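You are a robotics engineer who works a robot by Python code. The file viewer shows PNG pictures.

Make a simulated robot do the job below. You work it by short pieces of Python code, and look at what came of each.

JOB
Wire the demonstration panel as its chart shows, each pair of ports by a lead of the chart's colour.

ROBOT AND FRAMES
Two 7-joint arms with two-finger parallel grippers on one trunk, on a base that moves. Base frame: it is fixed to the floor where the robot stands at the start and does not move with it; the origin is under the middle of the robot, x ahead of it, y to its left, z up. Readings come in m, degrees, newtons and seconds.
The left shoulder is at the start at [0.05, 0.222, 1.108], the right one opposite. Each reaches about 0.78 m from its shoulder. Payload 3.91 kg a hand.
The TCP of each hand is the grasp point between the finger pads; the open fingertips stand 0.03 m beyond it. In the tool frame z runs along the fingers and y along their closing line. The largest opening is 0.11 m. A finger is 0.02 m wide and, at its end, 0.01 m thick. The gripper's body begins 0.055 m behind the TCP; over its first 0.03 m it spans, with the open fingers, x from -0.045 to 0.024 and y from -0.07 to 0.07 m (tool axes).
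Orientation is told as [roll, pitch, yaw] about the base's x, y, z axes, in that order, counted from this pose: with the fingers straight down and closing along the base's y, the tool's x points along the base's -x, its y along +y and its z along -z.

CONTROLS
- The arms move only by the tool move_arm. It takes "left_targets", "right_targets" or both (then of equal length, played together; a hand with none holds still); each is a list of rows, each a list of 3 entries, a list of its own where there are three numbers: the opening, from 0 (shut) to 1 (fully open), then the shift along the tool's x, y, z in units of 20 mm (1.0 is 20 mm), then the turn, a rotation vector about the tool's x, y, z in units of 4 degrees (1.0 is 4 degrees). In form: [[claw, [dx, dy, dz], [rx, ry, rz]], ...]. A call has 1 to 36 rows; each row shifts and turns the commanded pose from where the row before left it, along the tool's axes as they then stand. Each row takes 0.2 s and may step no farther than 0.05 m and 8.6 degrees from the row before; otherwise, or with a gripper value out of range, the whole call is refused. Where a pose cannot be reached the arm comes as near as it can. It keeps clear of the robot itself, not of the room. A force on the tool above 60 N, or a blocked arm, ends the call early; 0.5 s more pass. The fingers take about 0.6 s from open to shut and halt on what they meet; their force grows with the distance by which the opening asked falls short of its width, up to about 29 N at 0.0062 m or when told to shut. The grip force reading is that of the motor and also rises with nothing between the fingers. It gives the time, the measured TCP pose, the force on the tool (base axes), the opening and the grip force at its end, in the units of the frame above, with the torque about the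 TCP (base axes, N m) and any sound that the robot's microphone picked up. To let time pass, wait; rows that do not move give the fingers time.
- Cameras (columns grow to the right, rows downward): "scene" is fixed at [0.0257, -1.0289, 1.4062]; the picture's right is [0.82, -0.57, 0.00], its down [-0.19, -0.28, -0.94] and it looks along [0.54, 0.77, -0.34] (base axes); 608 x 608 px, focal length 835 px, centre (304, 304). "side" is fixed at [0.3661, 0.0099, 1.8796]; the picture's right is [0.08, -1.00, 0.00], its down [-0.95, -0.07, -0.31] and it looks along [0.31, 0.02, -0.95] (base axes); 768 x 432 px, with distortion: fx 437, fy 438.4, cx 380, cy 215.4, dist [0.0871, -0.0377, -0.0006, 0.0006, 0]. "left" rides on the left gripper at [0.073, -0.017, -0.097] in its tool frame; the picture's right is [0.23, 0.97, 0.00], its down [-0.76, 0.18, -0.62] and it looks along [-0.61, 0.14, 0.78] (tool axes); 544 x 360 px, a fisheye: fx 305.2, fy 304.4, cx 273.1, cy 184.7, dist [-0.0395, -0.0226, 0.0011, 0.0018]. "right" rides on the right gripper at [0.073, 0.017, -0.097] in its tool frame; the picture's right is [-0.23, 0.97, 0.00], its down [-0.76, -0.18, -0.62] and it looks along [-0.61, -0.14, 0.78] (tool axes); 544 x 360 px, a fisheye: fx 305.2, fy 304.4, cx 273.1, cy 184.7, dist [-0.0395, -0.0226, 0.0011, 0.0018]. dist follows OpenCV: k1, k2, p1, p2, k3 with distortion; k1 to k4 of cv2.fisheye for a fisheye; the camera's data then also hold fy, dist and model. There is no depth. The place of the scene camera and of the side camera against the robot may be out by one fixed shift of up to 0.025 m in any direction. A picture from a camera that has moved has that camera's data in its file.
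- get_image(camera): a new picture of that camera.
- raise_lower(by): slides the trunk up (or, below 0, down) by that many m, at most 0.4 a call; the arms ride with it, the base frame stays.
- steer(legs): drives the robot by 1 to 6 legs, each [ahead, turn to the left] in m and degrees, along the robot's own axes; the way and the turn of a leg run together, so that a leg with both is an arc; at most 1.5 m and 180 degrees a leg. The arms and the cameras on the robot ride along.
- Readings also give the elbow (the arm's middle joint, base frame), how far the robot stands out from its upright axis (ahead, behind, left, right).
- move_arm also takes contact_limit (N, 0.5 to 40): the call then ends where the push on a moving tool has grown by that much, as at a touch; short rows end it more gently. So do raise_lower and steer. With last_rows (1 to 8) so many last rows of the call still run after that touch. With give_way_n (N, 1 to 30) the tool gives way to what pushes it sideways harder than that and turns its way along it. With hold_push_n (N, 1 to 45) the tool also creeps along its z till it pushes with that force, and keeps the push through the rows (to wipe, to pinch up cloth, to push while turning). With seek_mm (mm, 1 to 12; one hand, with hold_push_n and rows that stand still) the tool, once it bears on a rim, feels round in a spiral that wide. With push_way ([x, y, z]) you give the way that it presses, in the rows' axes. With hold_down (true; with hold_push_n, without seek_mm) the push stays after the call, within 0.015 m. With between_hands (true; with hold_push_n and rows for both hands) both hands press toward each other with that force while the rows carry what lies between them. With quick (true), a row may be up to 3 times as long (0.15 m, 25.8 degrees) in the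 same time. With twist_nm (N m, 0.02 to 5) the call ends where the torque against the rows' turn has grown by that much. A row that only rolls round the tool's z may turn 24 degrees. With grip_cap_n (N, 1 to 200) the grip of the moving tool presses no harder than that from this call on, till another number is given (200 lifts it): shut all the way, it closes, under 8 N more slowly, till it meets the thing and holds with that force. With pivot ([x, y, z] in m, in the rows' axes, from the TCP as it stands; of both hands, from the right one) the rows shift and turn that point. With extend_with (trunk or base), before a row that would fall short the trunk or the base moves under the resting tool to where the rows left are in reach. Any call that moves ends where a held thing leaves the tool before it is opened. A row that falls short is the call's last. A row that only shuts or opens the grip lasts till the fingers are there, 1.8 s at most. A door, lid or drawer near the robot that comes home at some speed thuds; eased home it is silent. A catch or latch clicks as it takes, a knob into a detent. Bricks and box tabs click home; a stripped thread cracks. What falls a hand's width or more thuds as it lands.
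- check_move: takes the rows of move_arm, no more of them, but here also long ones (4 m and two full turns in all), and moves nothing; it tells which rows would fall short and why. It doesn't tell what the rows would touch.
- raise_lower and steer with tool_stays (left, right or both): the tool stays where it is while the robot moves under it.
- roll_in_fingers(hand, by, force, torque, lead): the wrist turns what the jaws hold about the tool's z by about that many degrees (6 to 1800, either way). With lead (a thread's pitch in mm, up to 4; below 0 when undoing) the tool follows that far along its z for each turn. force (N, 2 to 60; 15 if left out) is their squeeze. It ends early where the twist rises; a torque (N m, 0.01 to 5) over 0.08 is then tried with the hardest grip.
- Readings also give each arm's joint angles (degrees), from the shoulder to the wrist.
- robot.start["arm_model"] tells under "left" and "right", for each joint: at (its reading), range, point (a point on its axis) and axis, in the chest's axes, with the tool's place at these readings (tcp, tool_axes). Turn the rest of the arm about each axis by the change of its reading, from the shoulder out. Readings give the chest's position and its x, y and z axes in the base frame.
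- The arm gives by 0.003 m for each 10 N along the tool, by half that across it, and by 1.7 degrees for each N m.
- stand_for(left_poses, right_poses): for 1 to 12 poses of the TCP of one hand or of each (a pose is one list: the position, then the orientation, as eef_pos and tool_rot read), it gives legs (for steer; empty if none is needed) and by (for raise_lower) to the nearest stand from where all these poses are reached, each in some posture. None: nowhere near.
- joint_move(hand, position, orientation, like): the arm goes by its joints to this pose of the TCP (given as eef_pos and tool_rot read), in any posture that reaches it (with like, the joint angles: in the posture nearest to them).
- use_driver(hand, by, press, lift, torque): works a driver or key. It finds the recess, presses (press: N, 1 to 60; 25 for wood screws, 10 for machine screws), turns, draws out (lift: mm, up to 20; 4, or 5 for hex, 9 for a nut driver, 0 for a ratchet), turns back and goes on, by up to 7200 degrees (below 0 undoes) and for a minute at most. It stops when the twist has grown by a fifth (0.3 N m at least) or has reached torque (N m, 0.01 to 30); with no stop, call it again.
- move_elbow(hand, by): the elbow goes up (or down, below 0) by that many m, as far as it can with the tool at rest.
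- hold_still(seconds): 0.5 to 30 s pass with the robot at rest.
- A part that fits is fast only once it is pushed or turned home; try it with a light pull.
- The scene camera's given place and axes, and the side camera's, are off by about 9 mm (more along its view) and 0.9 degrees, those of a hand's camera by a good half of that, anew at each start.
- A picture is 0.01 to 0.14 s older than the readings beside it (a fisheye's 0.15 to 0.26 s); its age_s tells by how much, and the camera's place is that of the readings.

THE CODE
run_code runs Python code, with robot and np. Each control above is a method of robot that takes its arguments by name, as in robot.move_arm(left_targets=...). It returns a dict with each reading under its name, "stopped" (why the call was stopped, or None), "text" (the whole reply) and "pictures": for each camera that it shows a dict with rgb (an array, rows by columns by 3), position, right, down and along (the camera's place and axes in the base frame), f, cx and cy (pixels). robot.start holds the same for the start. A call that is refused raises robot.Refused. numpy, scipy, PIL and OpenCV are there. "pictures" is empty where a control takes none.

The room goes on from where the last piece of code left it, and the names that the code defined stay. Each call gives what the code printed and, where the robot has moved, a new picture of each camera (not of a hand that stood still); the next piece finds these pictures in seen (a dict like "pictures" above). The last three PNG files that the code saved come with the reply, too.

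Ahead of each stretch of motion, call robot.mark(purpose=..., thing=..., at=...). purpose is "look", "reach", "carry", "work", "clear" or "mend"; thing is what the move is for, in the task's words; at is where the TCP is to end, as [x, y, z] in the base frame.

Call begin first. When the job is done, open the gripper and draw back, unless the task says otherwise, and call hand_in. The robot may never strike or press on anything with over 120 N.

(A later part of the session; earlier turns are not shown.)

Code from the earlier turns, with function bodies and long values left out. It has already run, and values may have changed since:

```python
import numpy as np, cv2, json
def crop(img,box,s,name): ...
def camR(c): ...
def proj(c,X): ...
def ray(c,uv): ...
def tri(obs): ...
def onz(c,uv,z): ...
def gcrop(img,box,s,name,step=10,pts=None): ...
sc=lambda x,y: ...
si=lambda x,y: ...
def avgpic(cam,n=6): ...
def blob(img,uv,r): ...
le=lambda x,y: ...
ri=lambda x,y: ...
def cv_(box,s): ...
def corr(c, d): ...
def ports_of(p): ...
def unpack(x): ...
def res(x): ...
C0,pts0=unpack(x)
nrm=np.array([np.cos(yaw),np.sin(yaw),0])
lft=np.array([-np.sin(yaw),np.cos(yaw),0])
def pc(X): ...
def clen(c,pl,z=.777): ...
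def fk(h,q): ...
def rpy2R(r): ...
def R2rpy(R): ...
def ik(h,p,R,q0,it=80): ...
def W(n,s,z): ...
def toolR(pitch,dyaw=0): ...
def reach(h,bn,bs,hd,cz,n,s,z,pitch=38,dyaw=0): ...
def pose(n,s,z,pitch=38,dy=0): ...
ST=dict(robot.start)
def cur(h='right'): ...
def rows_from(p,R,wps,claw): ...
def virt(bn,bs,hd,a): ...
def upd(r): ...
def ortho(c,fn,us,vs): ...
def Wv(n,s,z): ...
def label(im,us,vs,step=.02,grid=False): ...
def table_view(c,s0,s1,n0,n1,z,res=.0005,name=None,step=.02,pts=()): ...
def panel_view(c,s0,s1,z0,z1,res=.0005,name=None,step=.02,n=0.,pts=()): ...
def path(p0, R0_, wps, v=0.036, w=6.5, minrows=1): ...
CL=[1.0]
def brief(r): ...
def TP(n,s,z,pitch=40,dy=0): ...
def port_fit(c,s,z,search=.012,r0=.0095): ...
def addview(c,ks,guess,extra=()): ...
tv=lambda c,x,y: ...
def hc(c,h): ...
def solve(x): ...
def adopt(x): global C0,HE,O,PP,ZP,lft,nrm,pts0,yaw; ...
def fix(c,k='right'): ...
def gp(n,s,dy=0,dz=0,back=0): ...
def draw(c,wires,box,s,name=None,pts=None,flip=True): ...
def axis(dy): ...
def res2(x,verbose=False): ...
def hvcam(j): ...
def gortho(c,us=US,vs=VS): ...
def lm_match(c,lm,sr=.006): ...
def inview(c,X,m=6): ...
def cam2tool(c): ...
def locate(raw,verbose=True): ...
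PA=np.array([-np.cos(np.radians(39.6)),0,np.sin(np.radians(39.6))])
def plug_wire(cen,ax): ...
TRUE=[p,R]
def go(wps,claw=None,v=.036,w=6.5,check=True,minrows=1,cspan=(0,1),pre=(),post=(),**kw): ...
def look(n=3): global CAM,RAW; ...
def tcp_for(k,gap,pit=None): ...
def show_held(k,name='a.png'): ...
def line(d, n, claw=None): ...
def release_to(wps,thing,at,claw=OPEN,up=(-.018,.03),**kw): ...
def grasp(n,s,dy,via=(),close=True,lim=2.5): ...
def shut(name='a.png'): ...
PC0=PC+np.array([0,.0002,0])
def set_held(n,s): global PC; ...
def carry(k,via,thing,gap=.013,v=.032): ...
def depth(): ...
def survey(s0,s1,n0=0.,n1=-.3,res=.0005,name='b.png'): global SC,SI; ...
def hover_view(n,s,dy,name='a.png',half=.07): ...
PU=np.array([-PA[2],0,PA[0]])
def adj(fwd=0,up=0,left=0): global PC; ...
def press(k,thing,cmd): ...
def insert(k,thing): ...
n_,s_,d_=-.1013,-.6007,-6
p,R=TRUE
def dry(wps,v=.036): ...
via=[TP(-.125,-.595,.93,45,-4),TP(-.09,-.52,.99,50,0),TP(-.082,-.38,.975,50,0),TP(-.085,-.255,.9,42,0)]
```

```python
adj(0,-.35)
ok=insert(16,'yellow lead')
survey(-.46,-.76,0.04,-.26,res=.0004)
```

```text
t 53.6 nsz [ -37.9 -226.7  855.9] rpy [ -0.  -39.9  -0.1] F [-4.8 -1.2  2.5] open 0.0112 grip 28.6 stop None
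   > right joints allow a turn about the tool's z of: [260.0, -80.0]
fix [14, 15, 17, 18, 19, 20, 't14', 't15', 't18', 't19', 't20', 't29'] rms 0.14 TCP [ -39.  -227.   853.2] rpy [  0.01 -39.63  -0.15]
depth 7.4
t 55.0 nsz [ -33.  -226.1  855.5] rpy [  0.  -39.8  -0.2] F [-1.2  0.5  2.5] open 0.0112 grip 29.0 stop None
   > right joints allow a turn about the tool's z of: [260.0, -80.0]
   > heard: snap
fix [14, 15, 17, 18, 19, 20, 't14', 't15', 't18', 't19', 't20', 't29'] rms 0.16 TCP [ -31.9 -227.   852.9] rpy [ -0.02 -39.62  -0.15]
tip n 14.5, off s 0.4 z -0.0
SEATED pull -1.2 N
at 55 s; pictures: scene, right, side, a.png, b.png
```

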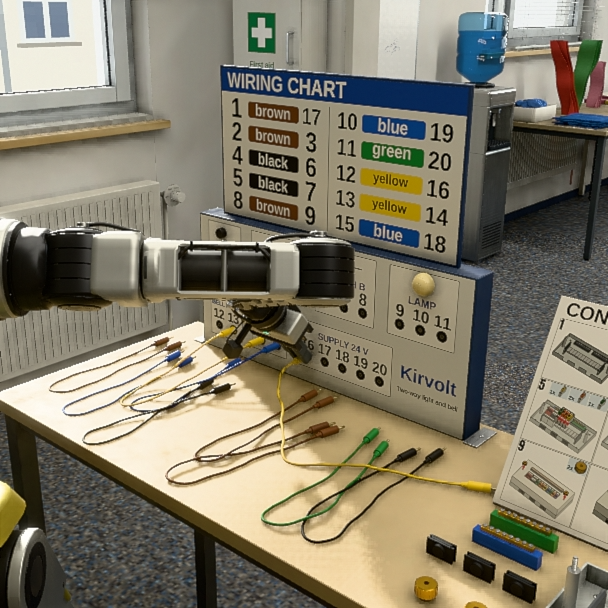

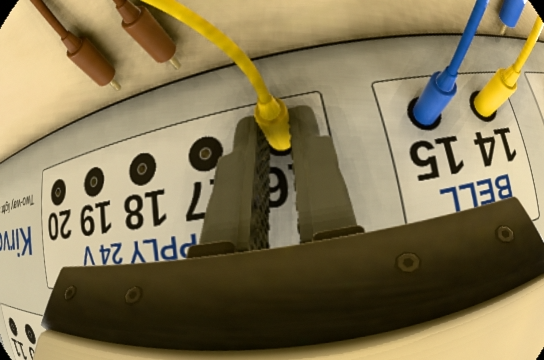

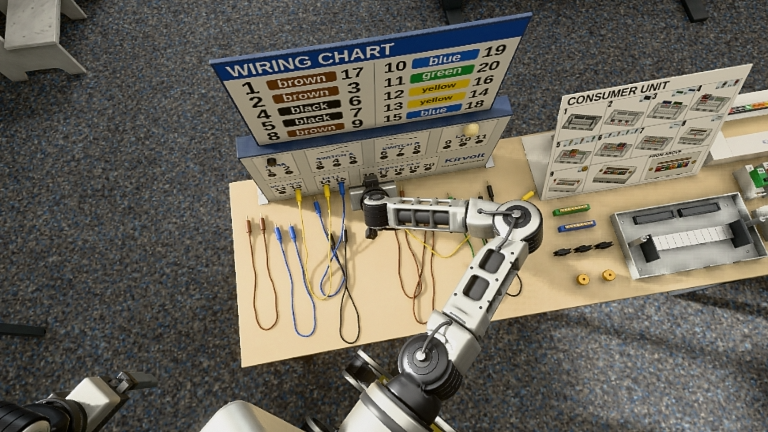

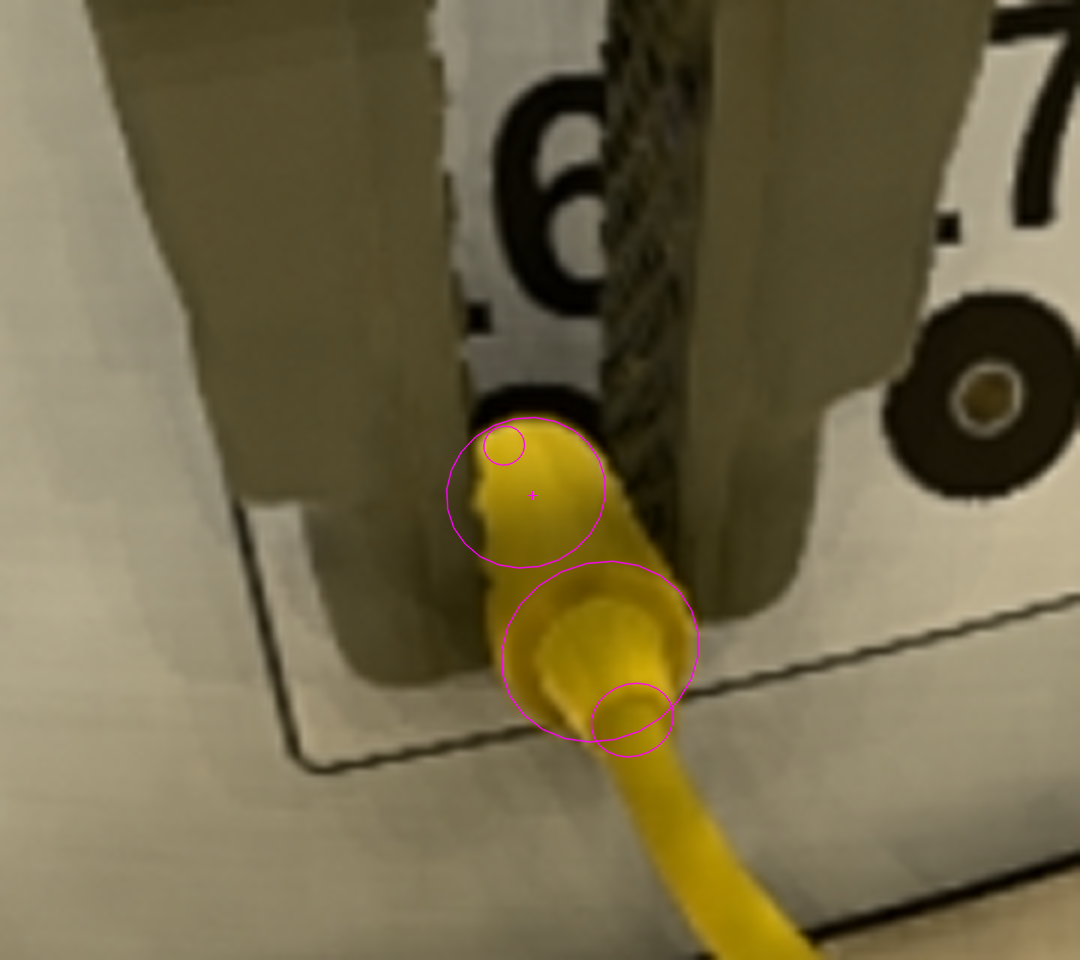

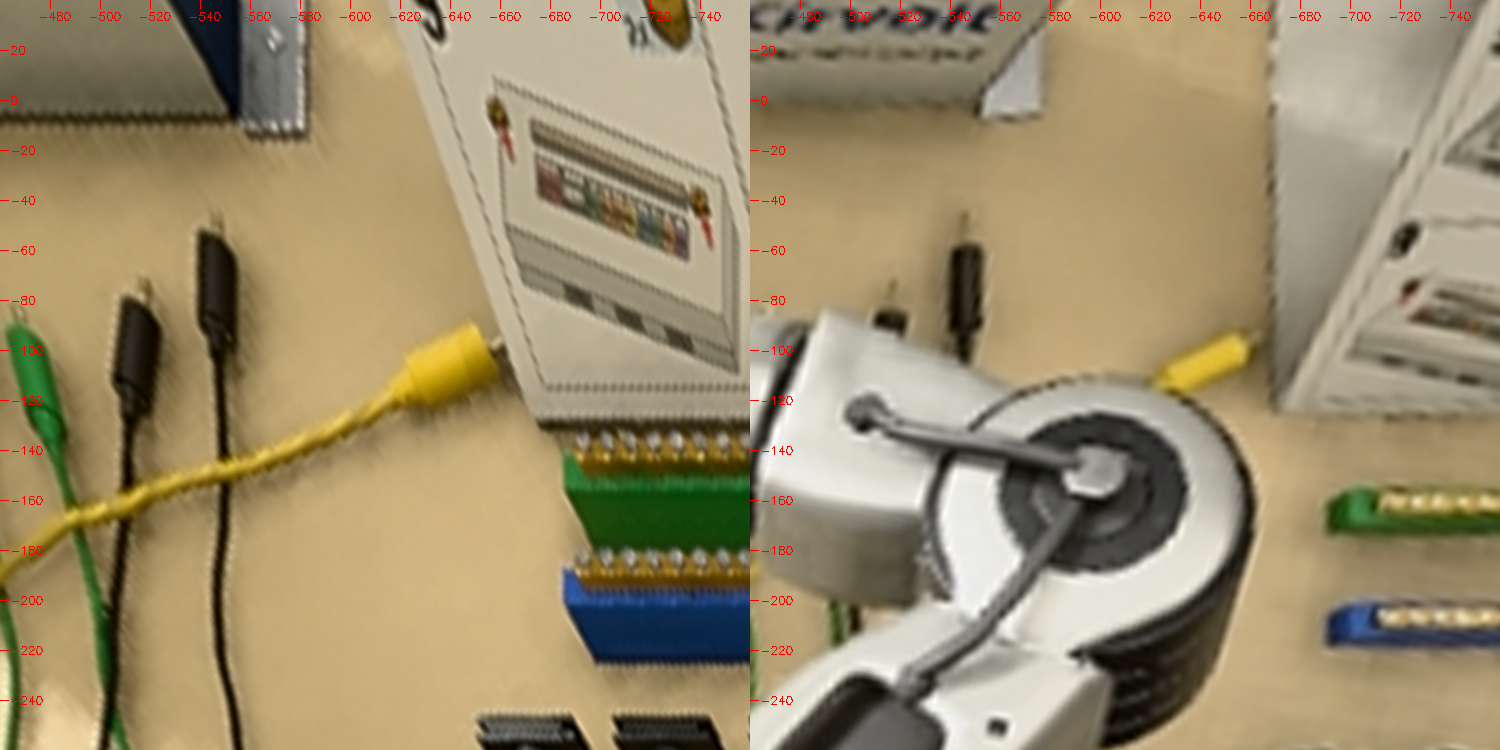

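```python
def press(k,thing,cmd):
    push=.0225-cmd; n=max(2,int(round(push/.004)))
    rows=line(nrm*push,n)+line(0*nrm,1)+line(-nrm*.0106,2)
    r=upd(robot.move_arm(right_targets=rows)); brief(r)
    F=np.array(ST['right_contact_force'])@nrm; snap='snap' in r['text']
    if snap and F<1.:
        r=upd(robot.move_arm(right_targets=line(-nrm*(3.5-F)/2600,1))); F=np.array(ST['right_contact_force'])@nrm
    look(); show_held(k)
    ok=snap and depth()>.0115 and F>.8
    print('SEATED' if ok else 'CHECK','pull %.1f N'%F); return ok
r=upd(robot.move_arm(right_targets=line(-nrm*.002,1))); brief(r); look(); show_held(16,None)
n_,s_,d_=-.105,-.640,-65
wp=[TP(-.085,-.30,.895,40,-8),TP(-.11,-.55,.87,40,-52),gp(n_,s_,d_,dz=.026,back=.008)]
print(dry([(TRUE[0]+np.array([0,0,.03]),TRUE[1])]+wp+[gp(n_,s_,d_),TP(-.11,-.60,.92,44,-52),TP(-.092,-.50,.985,50,-30),TP(-.085,-.30,1.0,48,-8),TP(-.095,-.09,.985,44,0),TP(-.08,-.005,.89,40,0),tcp_for(12,.013)],v=.048)if False else '')
r=release_to(wp,'yellow lead for 12-16, second plug',gp(n_,s_,d_)[0],v=.042)
print(ST['right_joint angles'],pc(np.array(ST['right_elbow'])))
look(); hover_view(n_,s_,d_)
```

```text
t 55.5 nsz [ -33.2 -226.1  855.3] rpy [  0.1 -40.2  -0.2] F [ 3.8  2.  -0.2] open 0.0112 grip 29.5 stop None
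   > right joints allow a turn about the tool's z of: [260.0, -80.0]
fix [14, 15, 17, 18, 19, 20, 't14', 't15', 't18', 't19', 't20', 't29'] rms 0.15 TCP [ -32.2 -227.1  852.7] rpy [  0.06 -40.02  -0.19]
tip n 14.4, off s 0.3 z 0.0

t 59.9 nsz [-118.8 -616.4  837. ] rpy [ -0.2 -40.1 -65. ] F [ 0.2 -0.4  0.6] open 0.0263 grip 0.1 stop None
   > right joints allow a turn about the tool's z of: [290.0, -190.0]
[65.4, 120.2, -107.1, 98.5, -131.9, 54.9, -68.4] [[-0.3931 -0.544   1.1624]]
no landmarks
at 60 s; pictures: scene, right, side, a.png
```

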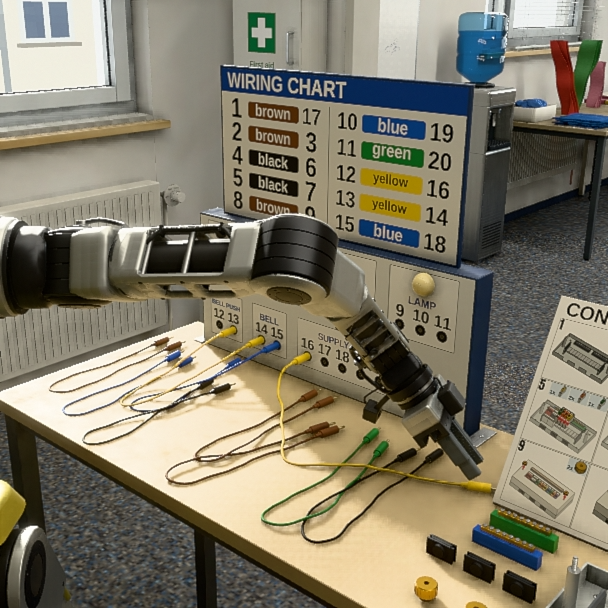

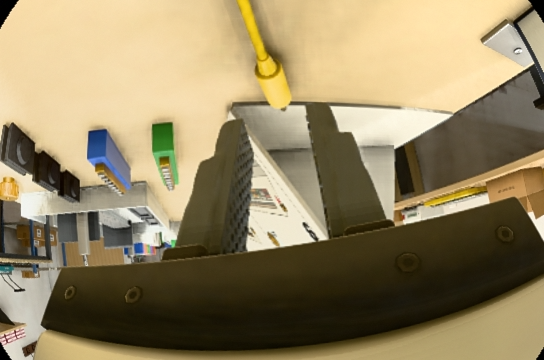

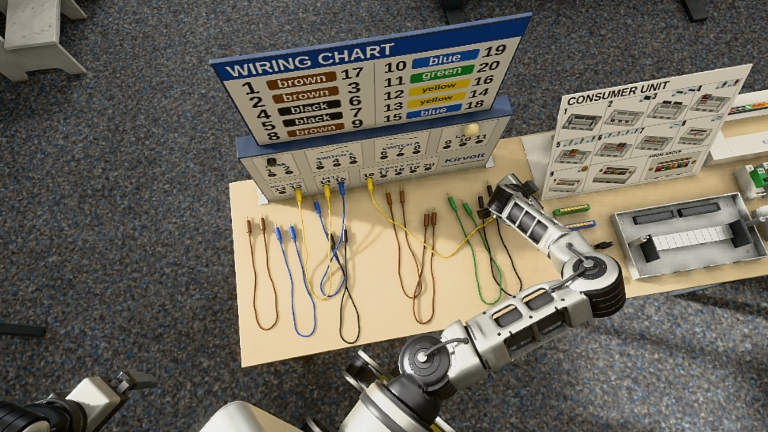

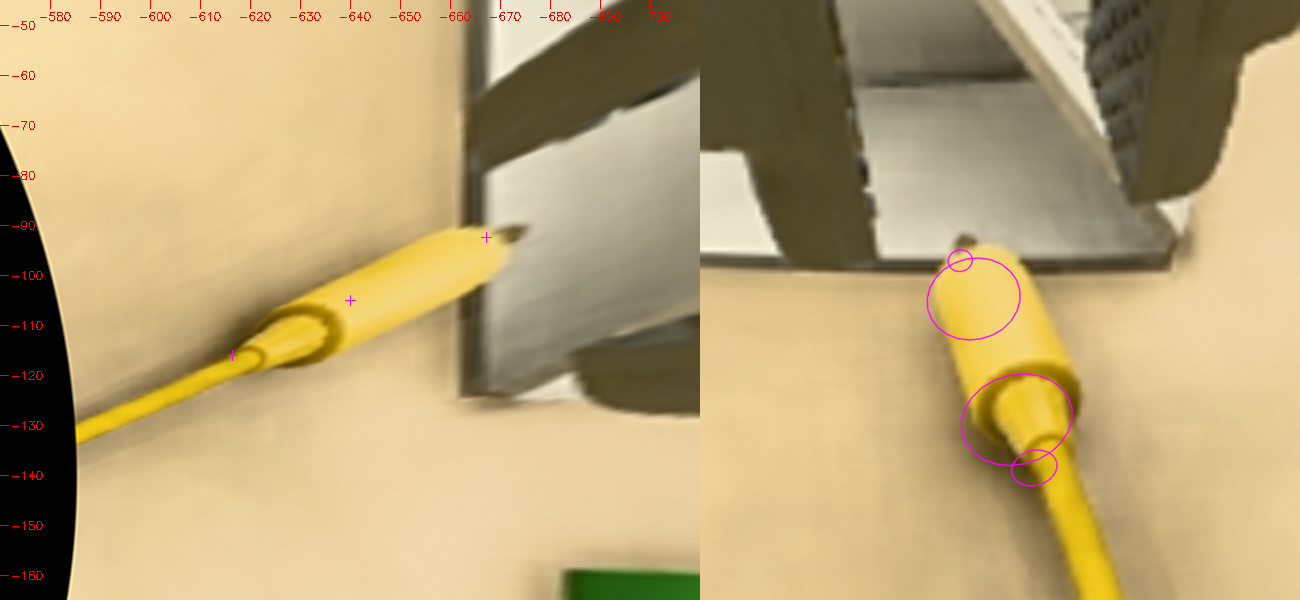

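```python
PC=PC0.copy()
n_,s_,d_=-.105,-.6415,-64.5
if grasp(n_,s_,d_):
    set_held(n_,s_)
via=[TP(-.115,-.60,.90,42,-58),TP(-.095,-.50,.985,48,-35),TP(-.085,-.30,1.0,48,-10),TP(-.095,-.09,.985,44,0),TP(-.085,-.005,.90,40,0)]
print(dry(via+[tcp_for(12,.013)],v=.038))
```

```text
t 62.2 nsz [-112.6 -625.8  809.6] rpy [ -0.3 -40.  -64.5] F [-0.5  0.   1. ] open 0.0263 grip 0.1 stop stopped in row 9 (right hand): the force on the tool changed by as much as was asked; the commanded pose now lies on the row's line, as far along as the tool got
   > right joints allow a turn about the tool's z of: [280.0, -120.0]
   > stopped in row 9 (right hand): the force on the tool changed by as much as was asked; the commanded pose now lies on the row's line, as far along as the tool got
no landmarks
NOT AT TABLE HEIGHT 0.8096868710513218
every row is in reach
at 62 s; pictures: scene, right, side
```

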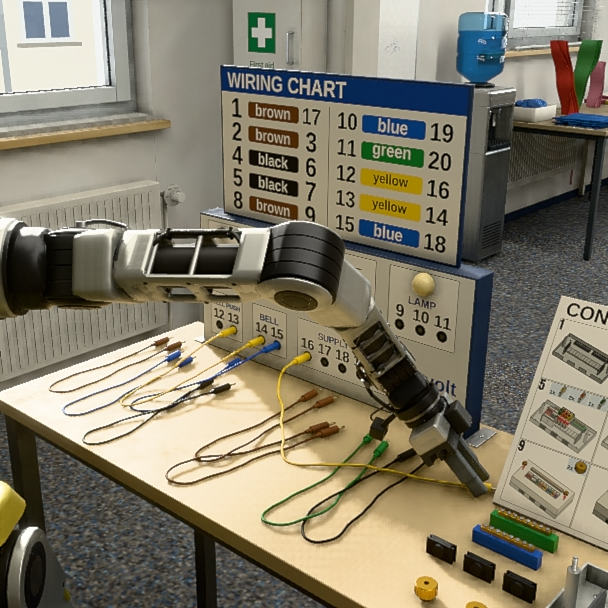

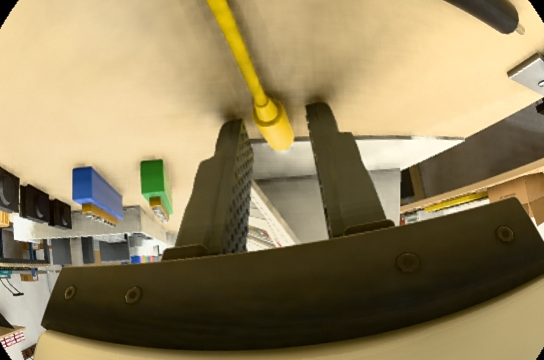

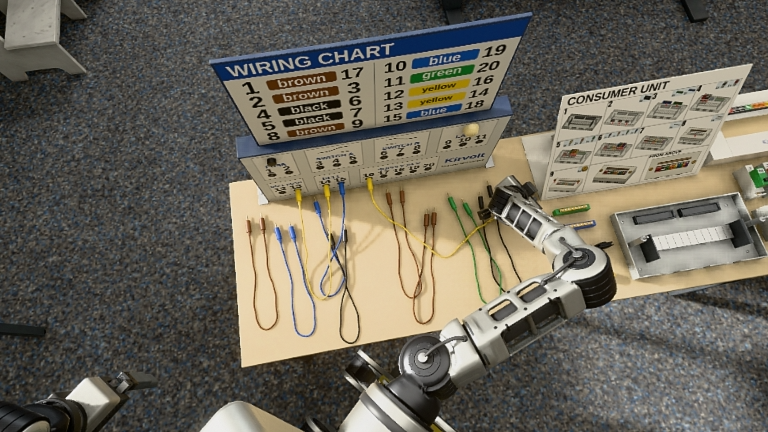

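```python
shut('b.png'); set_held(n_,s_)
TRUE[0]=TRUE[0]+np.array([0,0,.807-pc(TRUE[0])[0][2]])
if .0105<ST['right_opening']<.0125:
    r=carry(12,via,'yellow lead',v=.038)
```

```text
t 62.7 nsz [-112.5 -625.7  809.6] rpy [ -0.3 -40.  -64.5] F [-0.7  0.2 -0.4] open 0.0118 grip 29.2 stop None
   > right joints allow a turn about the tool's z of: [280.0, -120.0]
no landmarks
plug ahead by -0.7 mm
t 68.1 nsz [-59.3   1.6 851.9] rpy [ -0.  -39.8   0.2] F [ 0.9 -0.2 -0.1] open 0.0118 grip 28.9 stop None
   > right joints allow a turn about the tool's z of: [270.0, -100.0]
fix [14, 16, 17, 18, 't14', 't15', 't16', 't17'] rms 0.10 TCP [-61.2  -0.2 851.3] rpy [ -0.01 -39.59   0.17]
tip n -13.8, off s -0.0 z -1.1
at 68 s; pictures: scene, right, side, b.png, a.png
```

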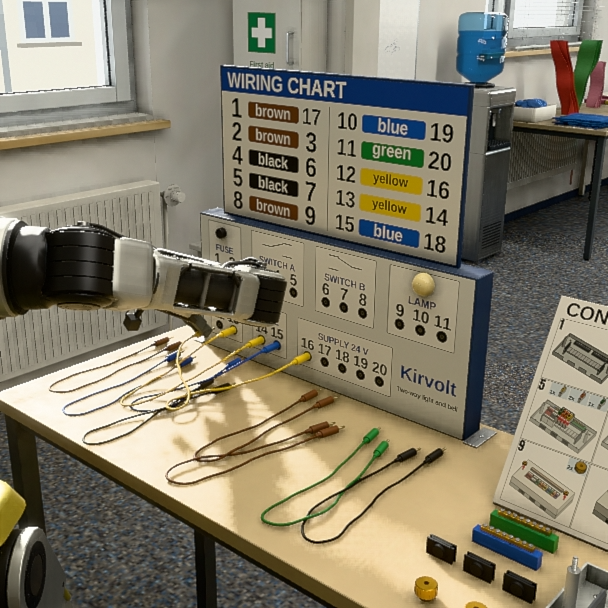

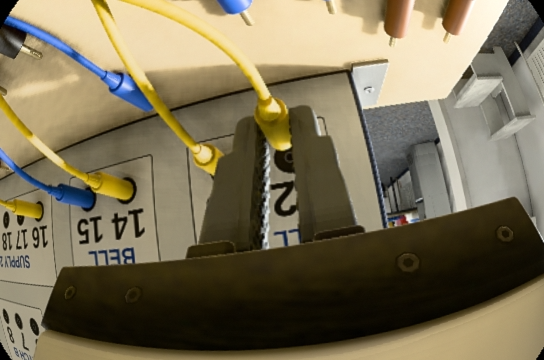

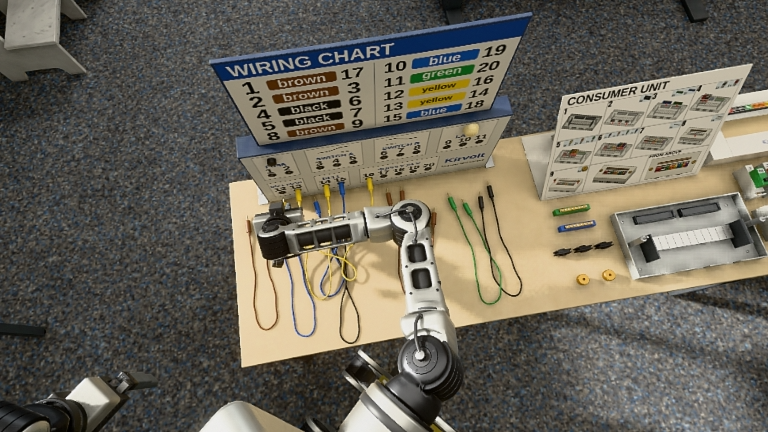

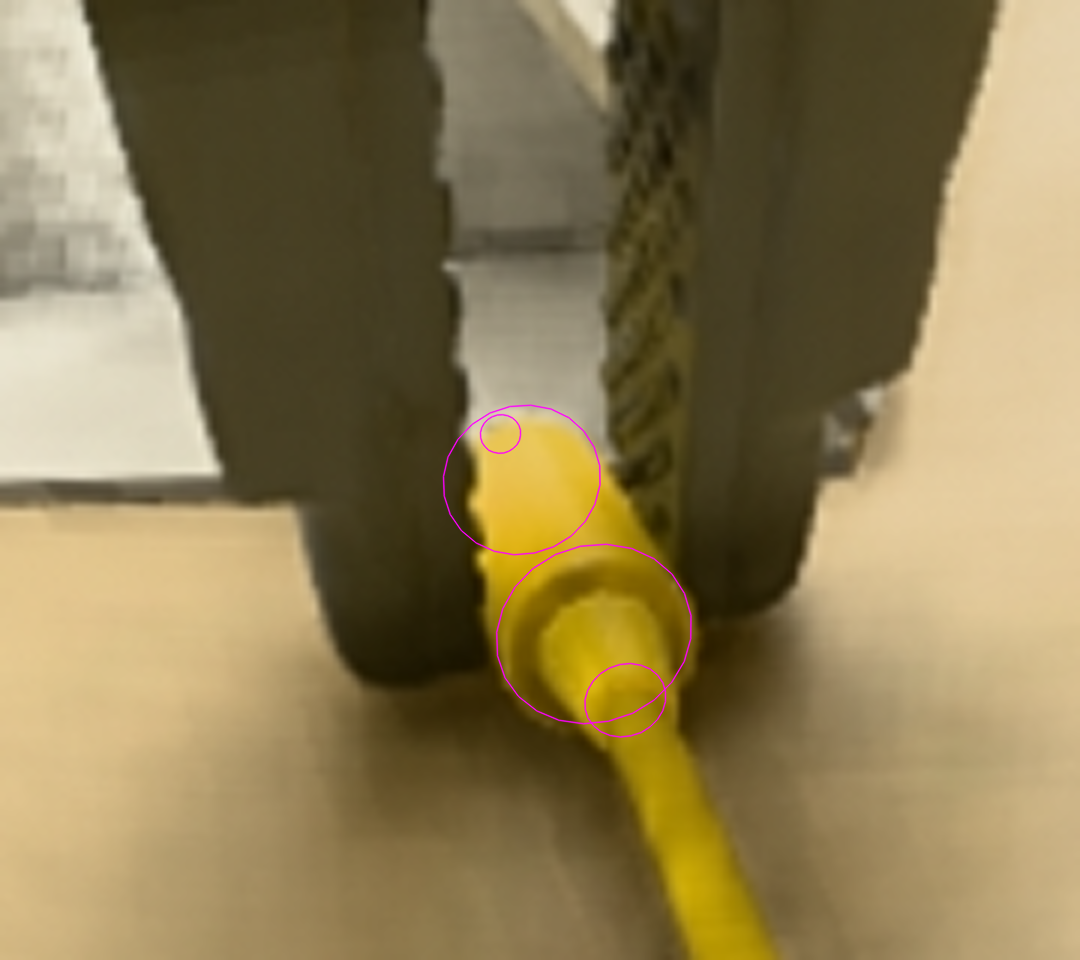

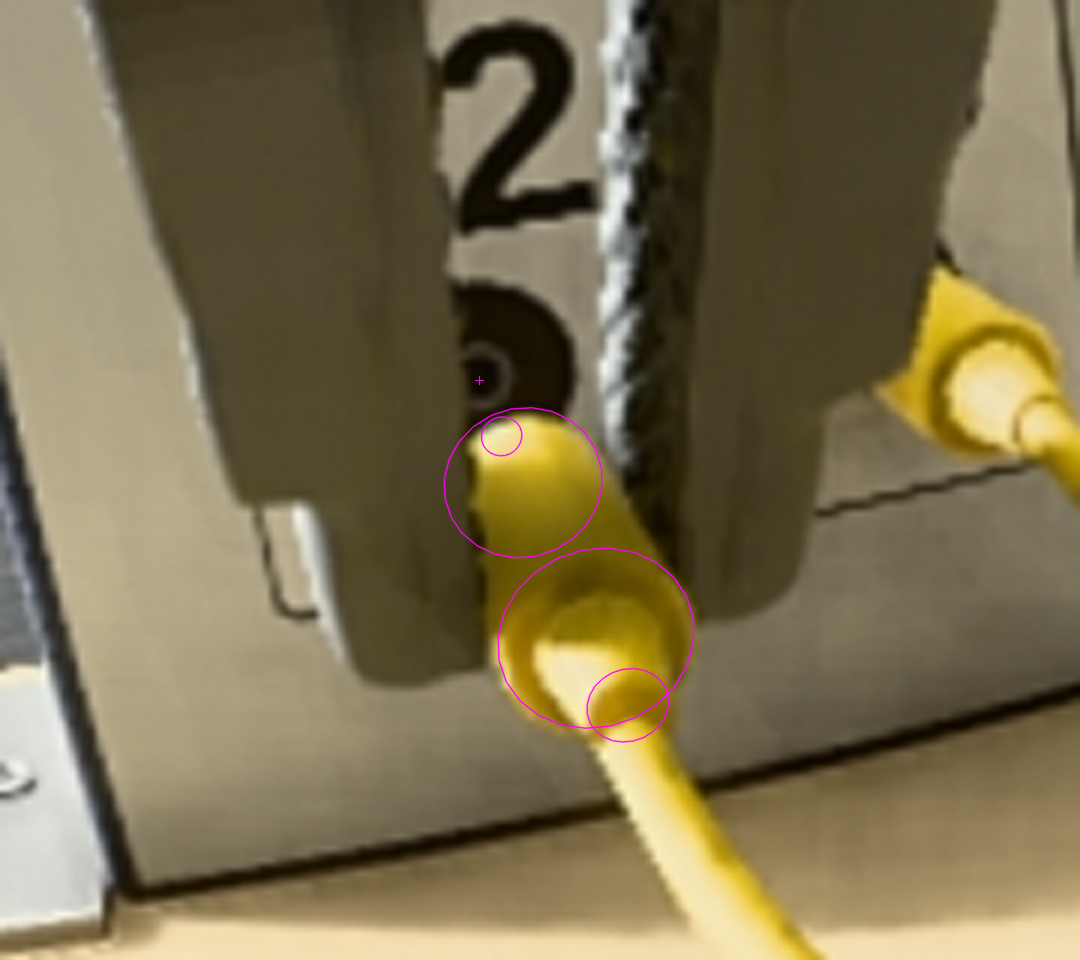

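```python
print(ST['right_joint angles'],pc(np.array(ST['right_elbow'])))
adj(-1,-.4)
ok=insert(12,'yellow lead')
survey(-.2,-.46,0.0,-.40,res=.0005)
```

```text
[60.4, 47.0, -72.2, 99.6, -150.0, 89.6, -88.7] [[-0.1963 -0.2886  1.0099]]
t 69.8 nsz [-48.5   1.1 853.5] rpy [ -0.8 -39.1   0.3] F [-2.8  0.1  0.2] open 0.0118 grip 29.0 stop stopped in row 6 (right hand): the force on the tool changed by as much as was asked; the commanded pose now lies on the row's line, as far along as the tool got
   > right joints allow a turn about the tool's z of: [270.0, -90.0]
   > stopped in row 6 (right hand): the force on the tool changed by as much as was asked; the commanded pose now lies on the row's line, as far along as the tool got
fix [14, 15, 16, 17, 't14', 't15', 't16', 't17'] rms 0.11 TCP [-47.5   1.  850.6] rpy [ -0.49 -38.91   0.31]
depth -1.4
tip n -1.4, off s 0.8 z -2.8
NOT IN
at 70 s; pictures: scene, right, side, a.png, b.png
```

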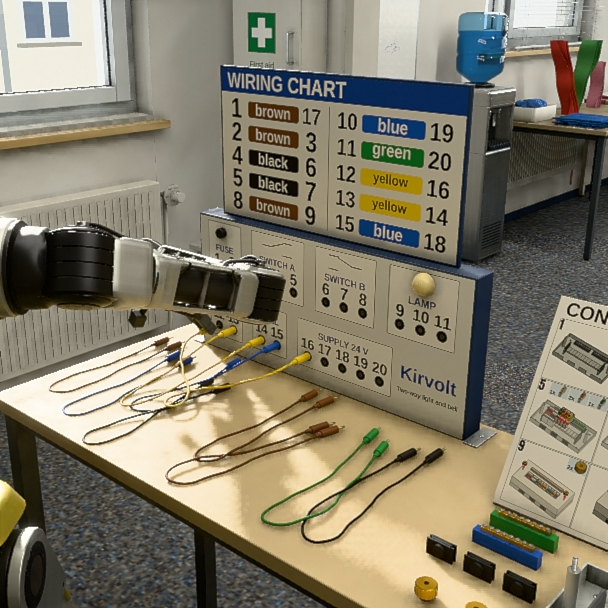

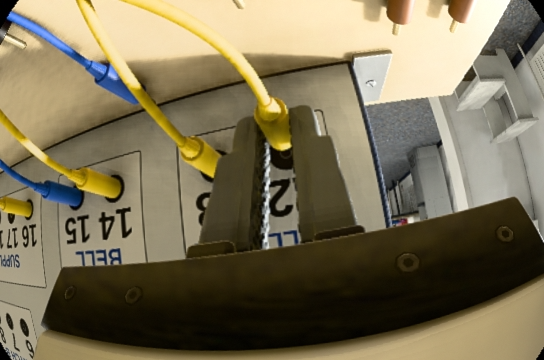

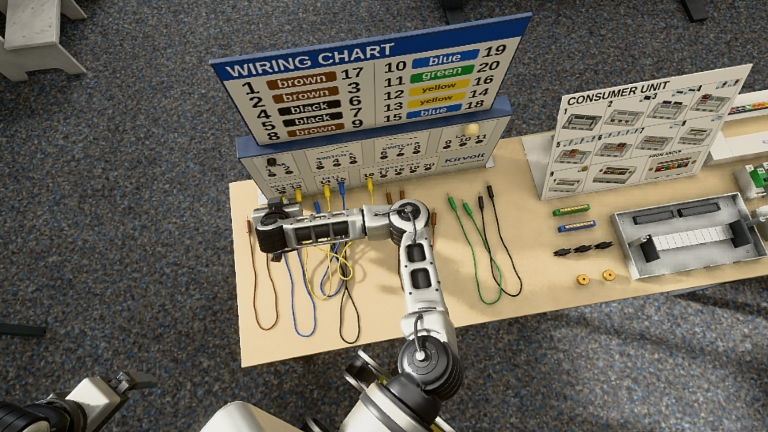

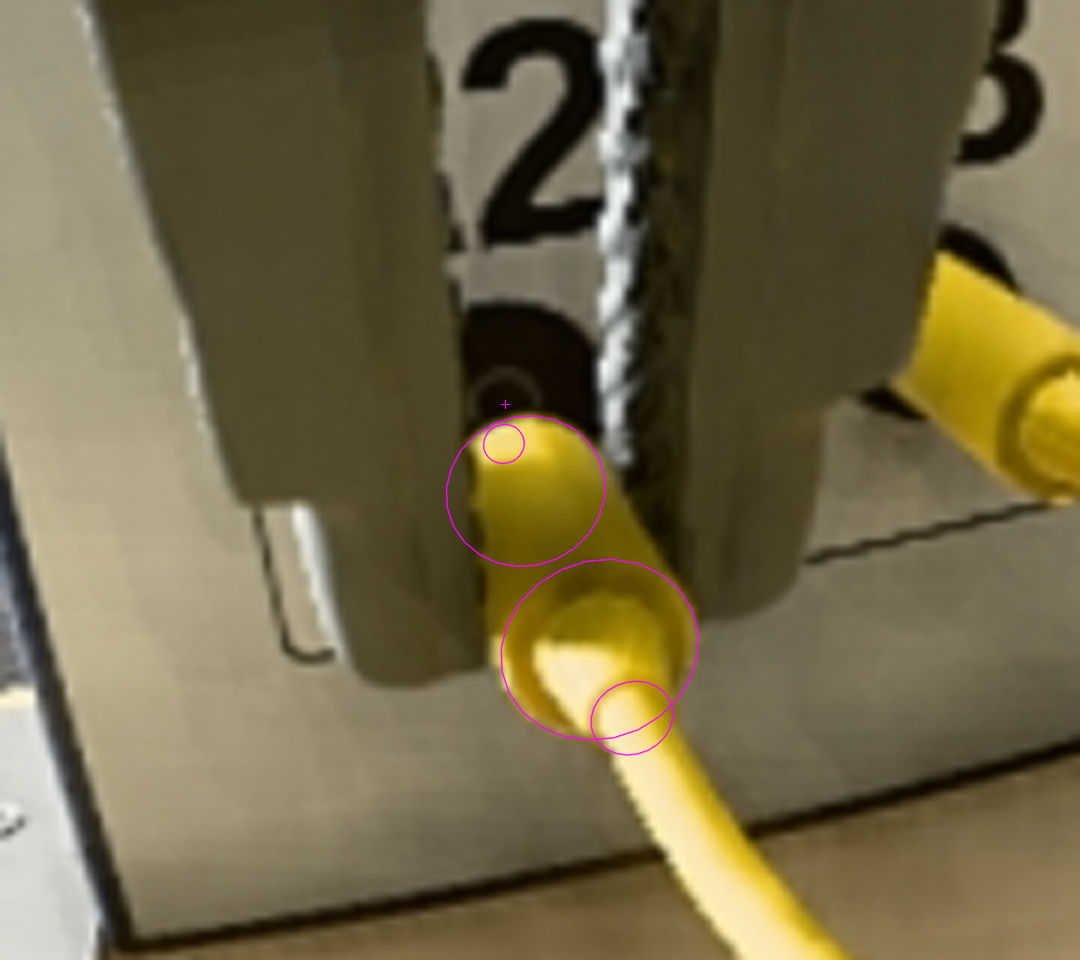

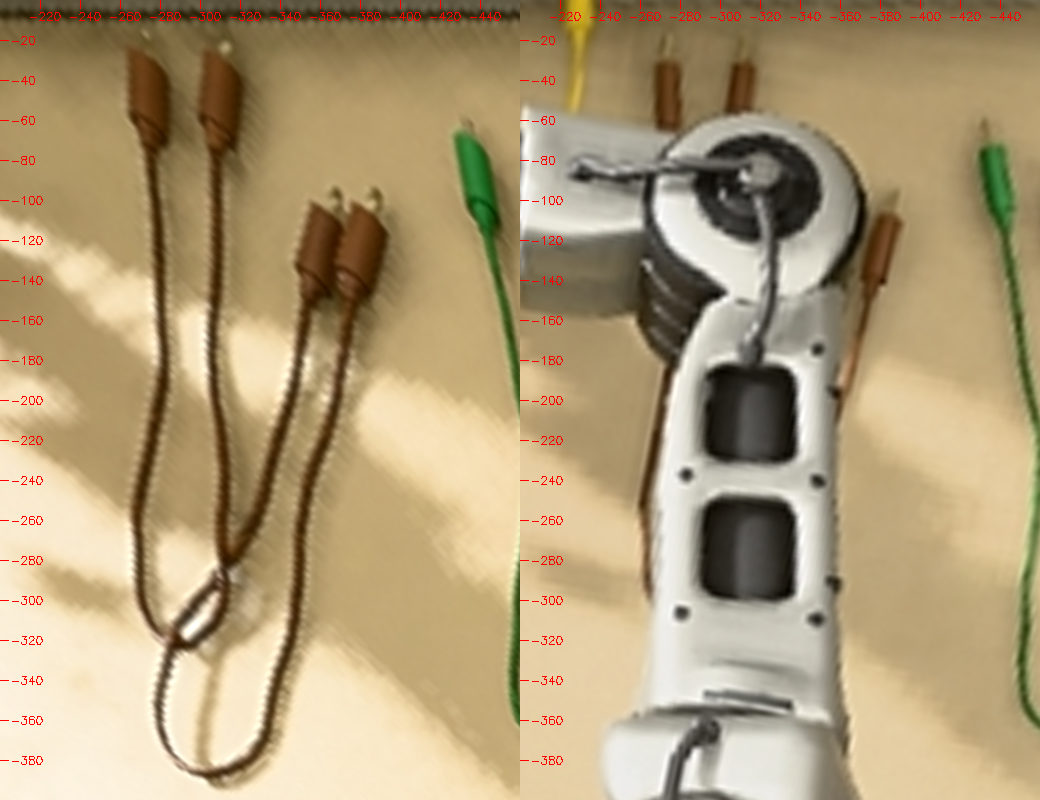

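```python
robot.mark(purpose='mend',thing='yellow plug missed port 12',at=list(map(float,tcp_for(12,.004)[0])))
r=go([tcp_for(12,.0045)],v=.004,minrows=2); look(); show_held(12)
```

```text
t 70.7 nsz [-49.2  -1.5 854.7] rpy [  0.3 -40.1  -0.3] F [-0.  -0.9  0.3] open 0.0118 grip 29.0 stop None
   > right joints allow a turn about the tool's z of: [270.0, -100.0]
fix [14, 15, 16, 17, 't14', 't15', 't16', 't17'] rms 0.14 TCP [-49.9   0.2 852.7] rpy [  0.5  -39.87  -0.21]
tip n -3.4, off s 0.6 z 0.0
at 71 s; pictures: scene, side, a.png
```

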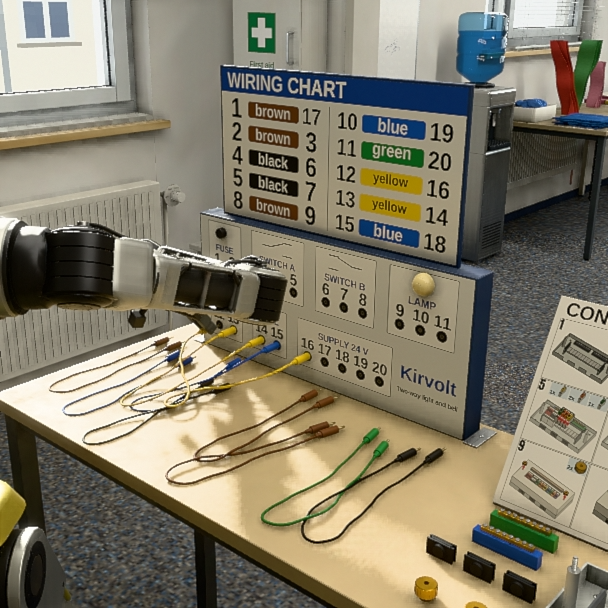

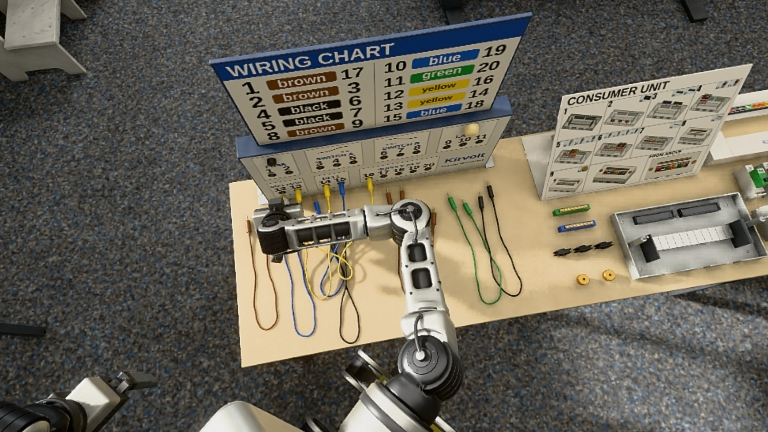

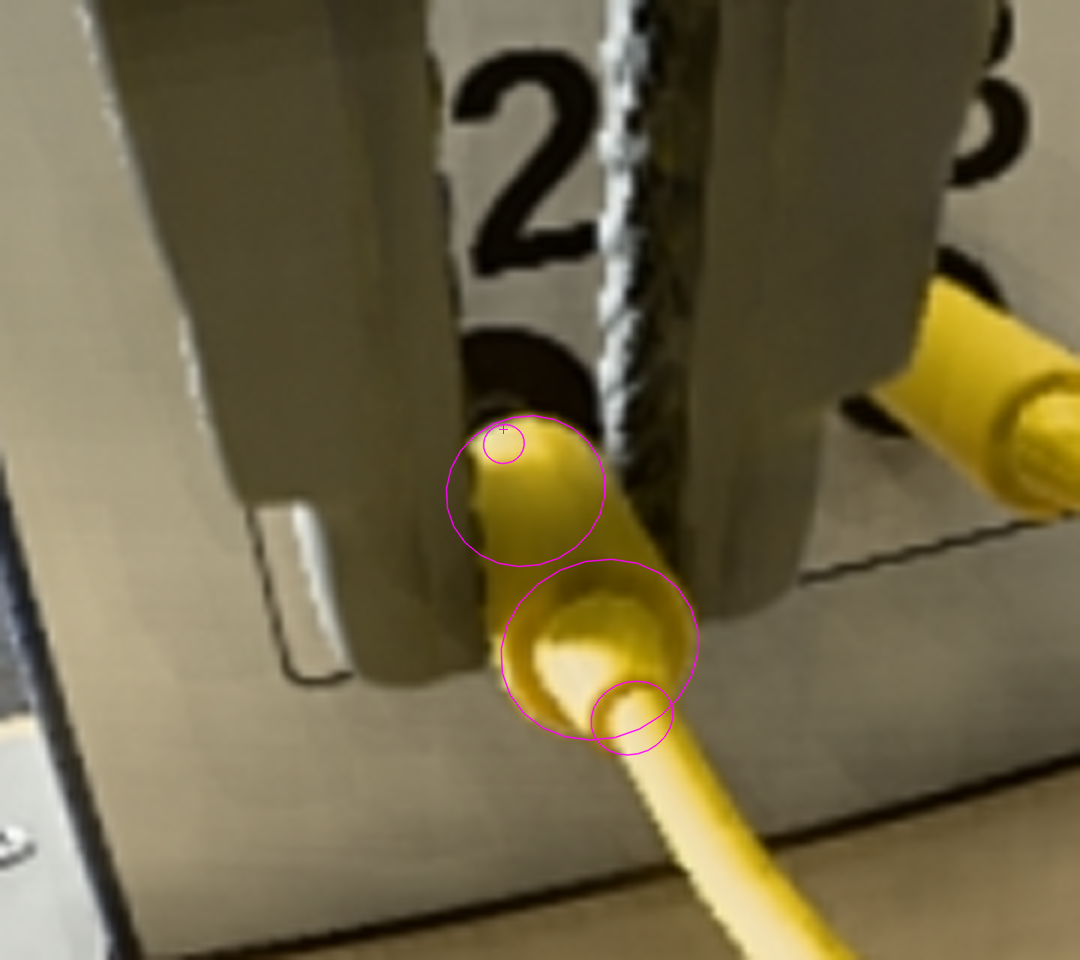

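```python
def tip_err(k):
    p,R=TRUE; return pts0[('P',k)]-(p+R@(PC+.03*PA))
def push_in(k,thing):
    robot.mark(purpose='work',thing=thing+' into port %d'%k,at=list(map(float,tcp_for(k,-.014)[0])))
    e=tip_err(k); gap=e@nrm; lat=e-gap*nrm+lft*.0002+np.array([0,0,.0002])
    rows=line(lat+nrm*max(.0005,gap-.002),1); rest=gap+.010-max(.0005,gap-.002)
    rows+=line(nrm*rest,4)
    r=upd(robot.move_arm(right_targets=rows,contact_limit=10)); brief(r)
    look(2); d=depth(); print('depth %.1f'%(d*1e3))
    if d<.0035: show_held(k); print('NOT IN'); return False
    return press(k,thing,d if r['stopped'] else .010)
ok=push_in(12,'yellow lead')
```

```text
t 72.1 nsz [-37.8   1.1 855.1] rpy [  0.3 -39.8  -0.1] F [-3.5  0.5  0.5] open 0.0118 grip 28.8 stop None
   > right joints allow a turn about the tool's z of: [280.0, -90.0]
fix [14, 15, 16, 17, 't14', 't15', 't16'] rms 0.13 TCP [-39.    0.3 853.7] rpy [  0.49 -39.46  -0.07]
depth 7.3
t 73.6 nsz [-31.7   0.1 855. ] rpy [  0.5 -40.   -0.2] F [ 6.6  3.8 -3.2] open 0.0118 grip 29.2 stop None
   > right joints allow a turn about the tool's z of: [280.0, -90.0]
   > heard: snap
fix [13, 14, 15, 16, 't14', 't15', 't16'] rms 0.13 TCP [-32.4  -0.2 853.4] rpy [  0.71 -39.83  -0.12]
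tip n 14.1, off s 0.4 z 0.8
SEATED pull 6.6 N
at 74 s; pictures: scene, right, side, a.png
```

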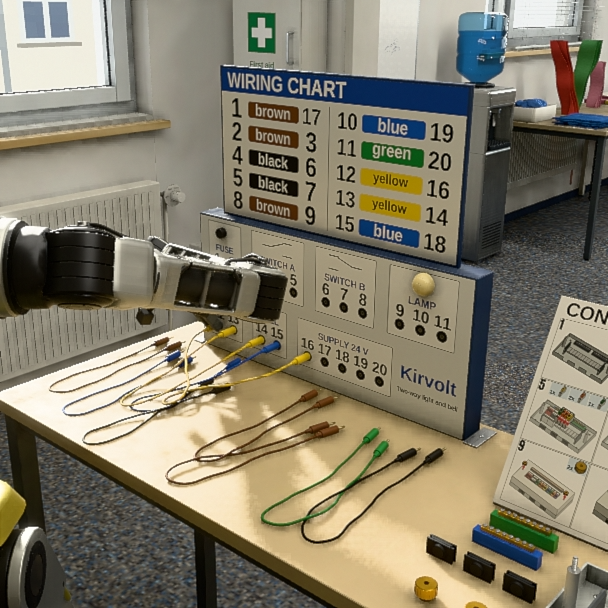

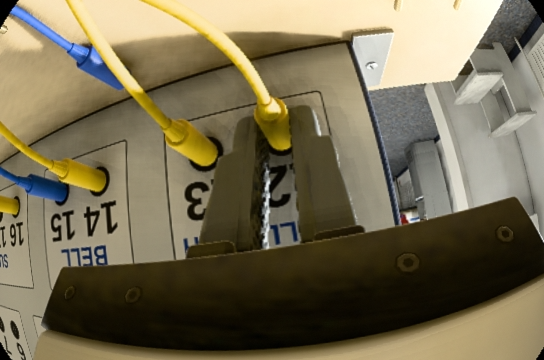

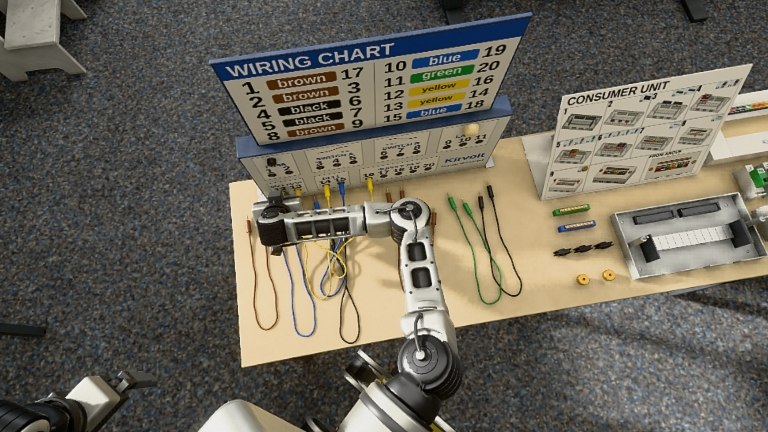

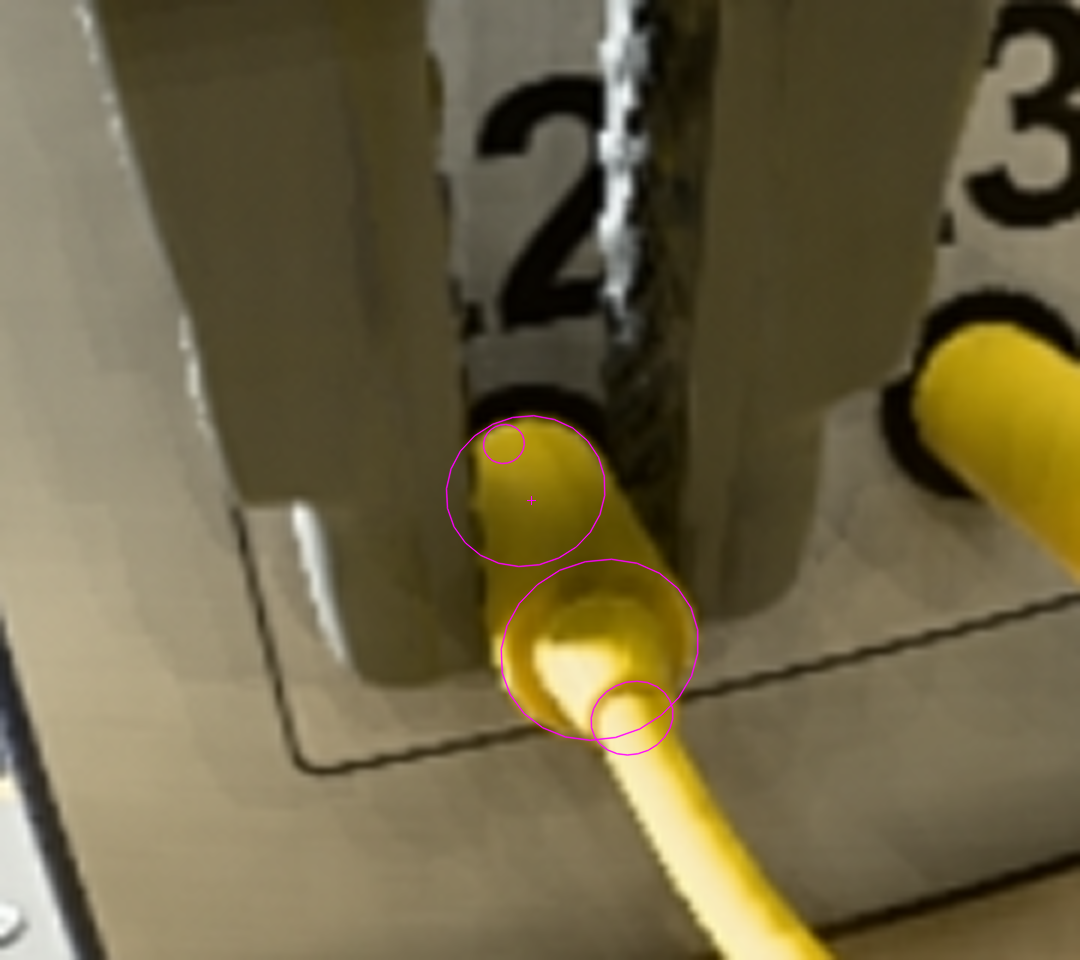

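```python
n_,s_,d_=-.048,-.2729,-1
r=release_to([TP(-.06,-.06,.91,40,0),TP(-.068,-.23,.90,40,0),TP(-.072,-.272,.868,40,-1),gp(n_,s_,d_,dz=.028,back=.008)],'brown lead for 1-17, first plug',gp(n_,s_,d_)[0],up=(-.012,.035))
print(ST['right_joint angles'],pc(np.array(ST['right_elbow'])))
look(); hover_view(n_,s_,d_); survey(.14,-.30,0,-.4,res=.0006)
_=gcrop(SC['rgb'],(90,310,330,460),6,'c.png')
```

```text
t 77.9 nsz [ -80.  -272.7  839.1] rpy [ -0.5 -40.4  -1. ] F [-0.6 -0.6  0.8] open 0.0256 grip 0.1 stop None
   > right joints allow a turn about the tool's z of: [260.0, -90.0]
[46.0, 99.7, -80.0, 126.0, -153.4, 57.2, -79.9] [[-0.2928 -0.4969  1.1362]]
fix [14, 15, 17, 18, 19, 20, 't14', 't15', 't30'] rms 0.18 TCP [ -79.8 -273.1  837.2] rpy [ -0.41 -40.09  -0.99]
at 78 s; pictures: scene, right, side, a.png, b.png, c.png
```

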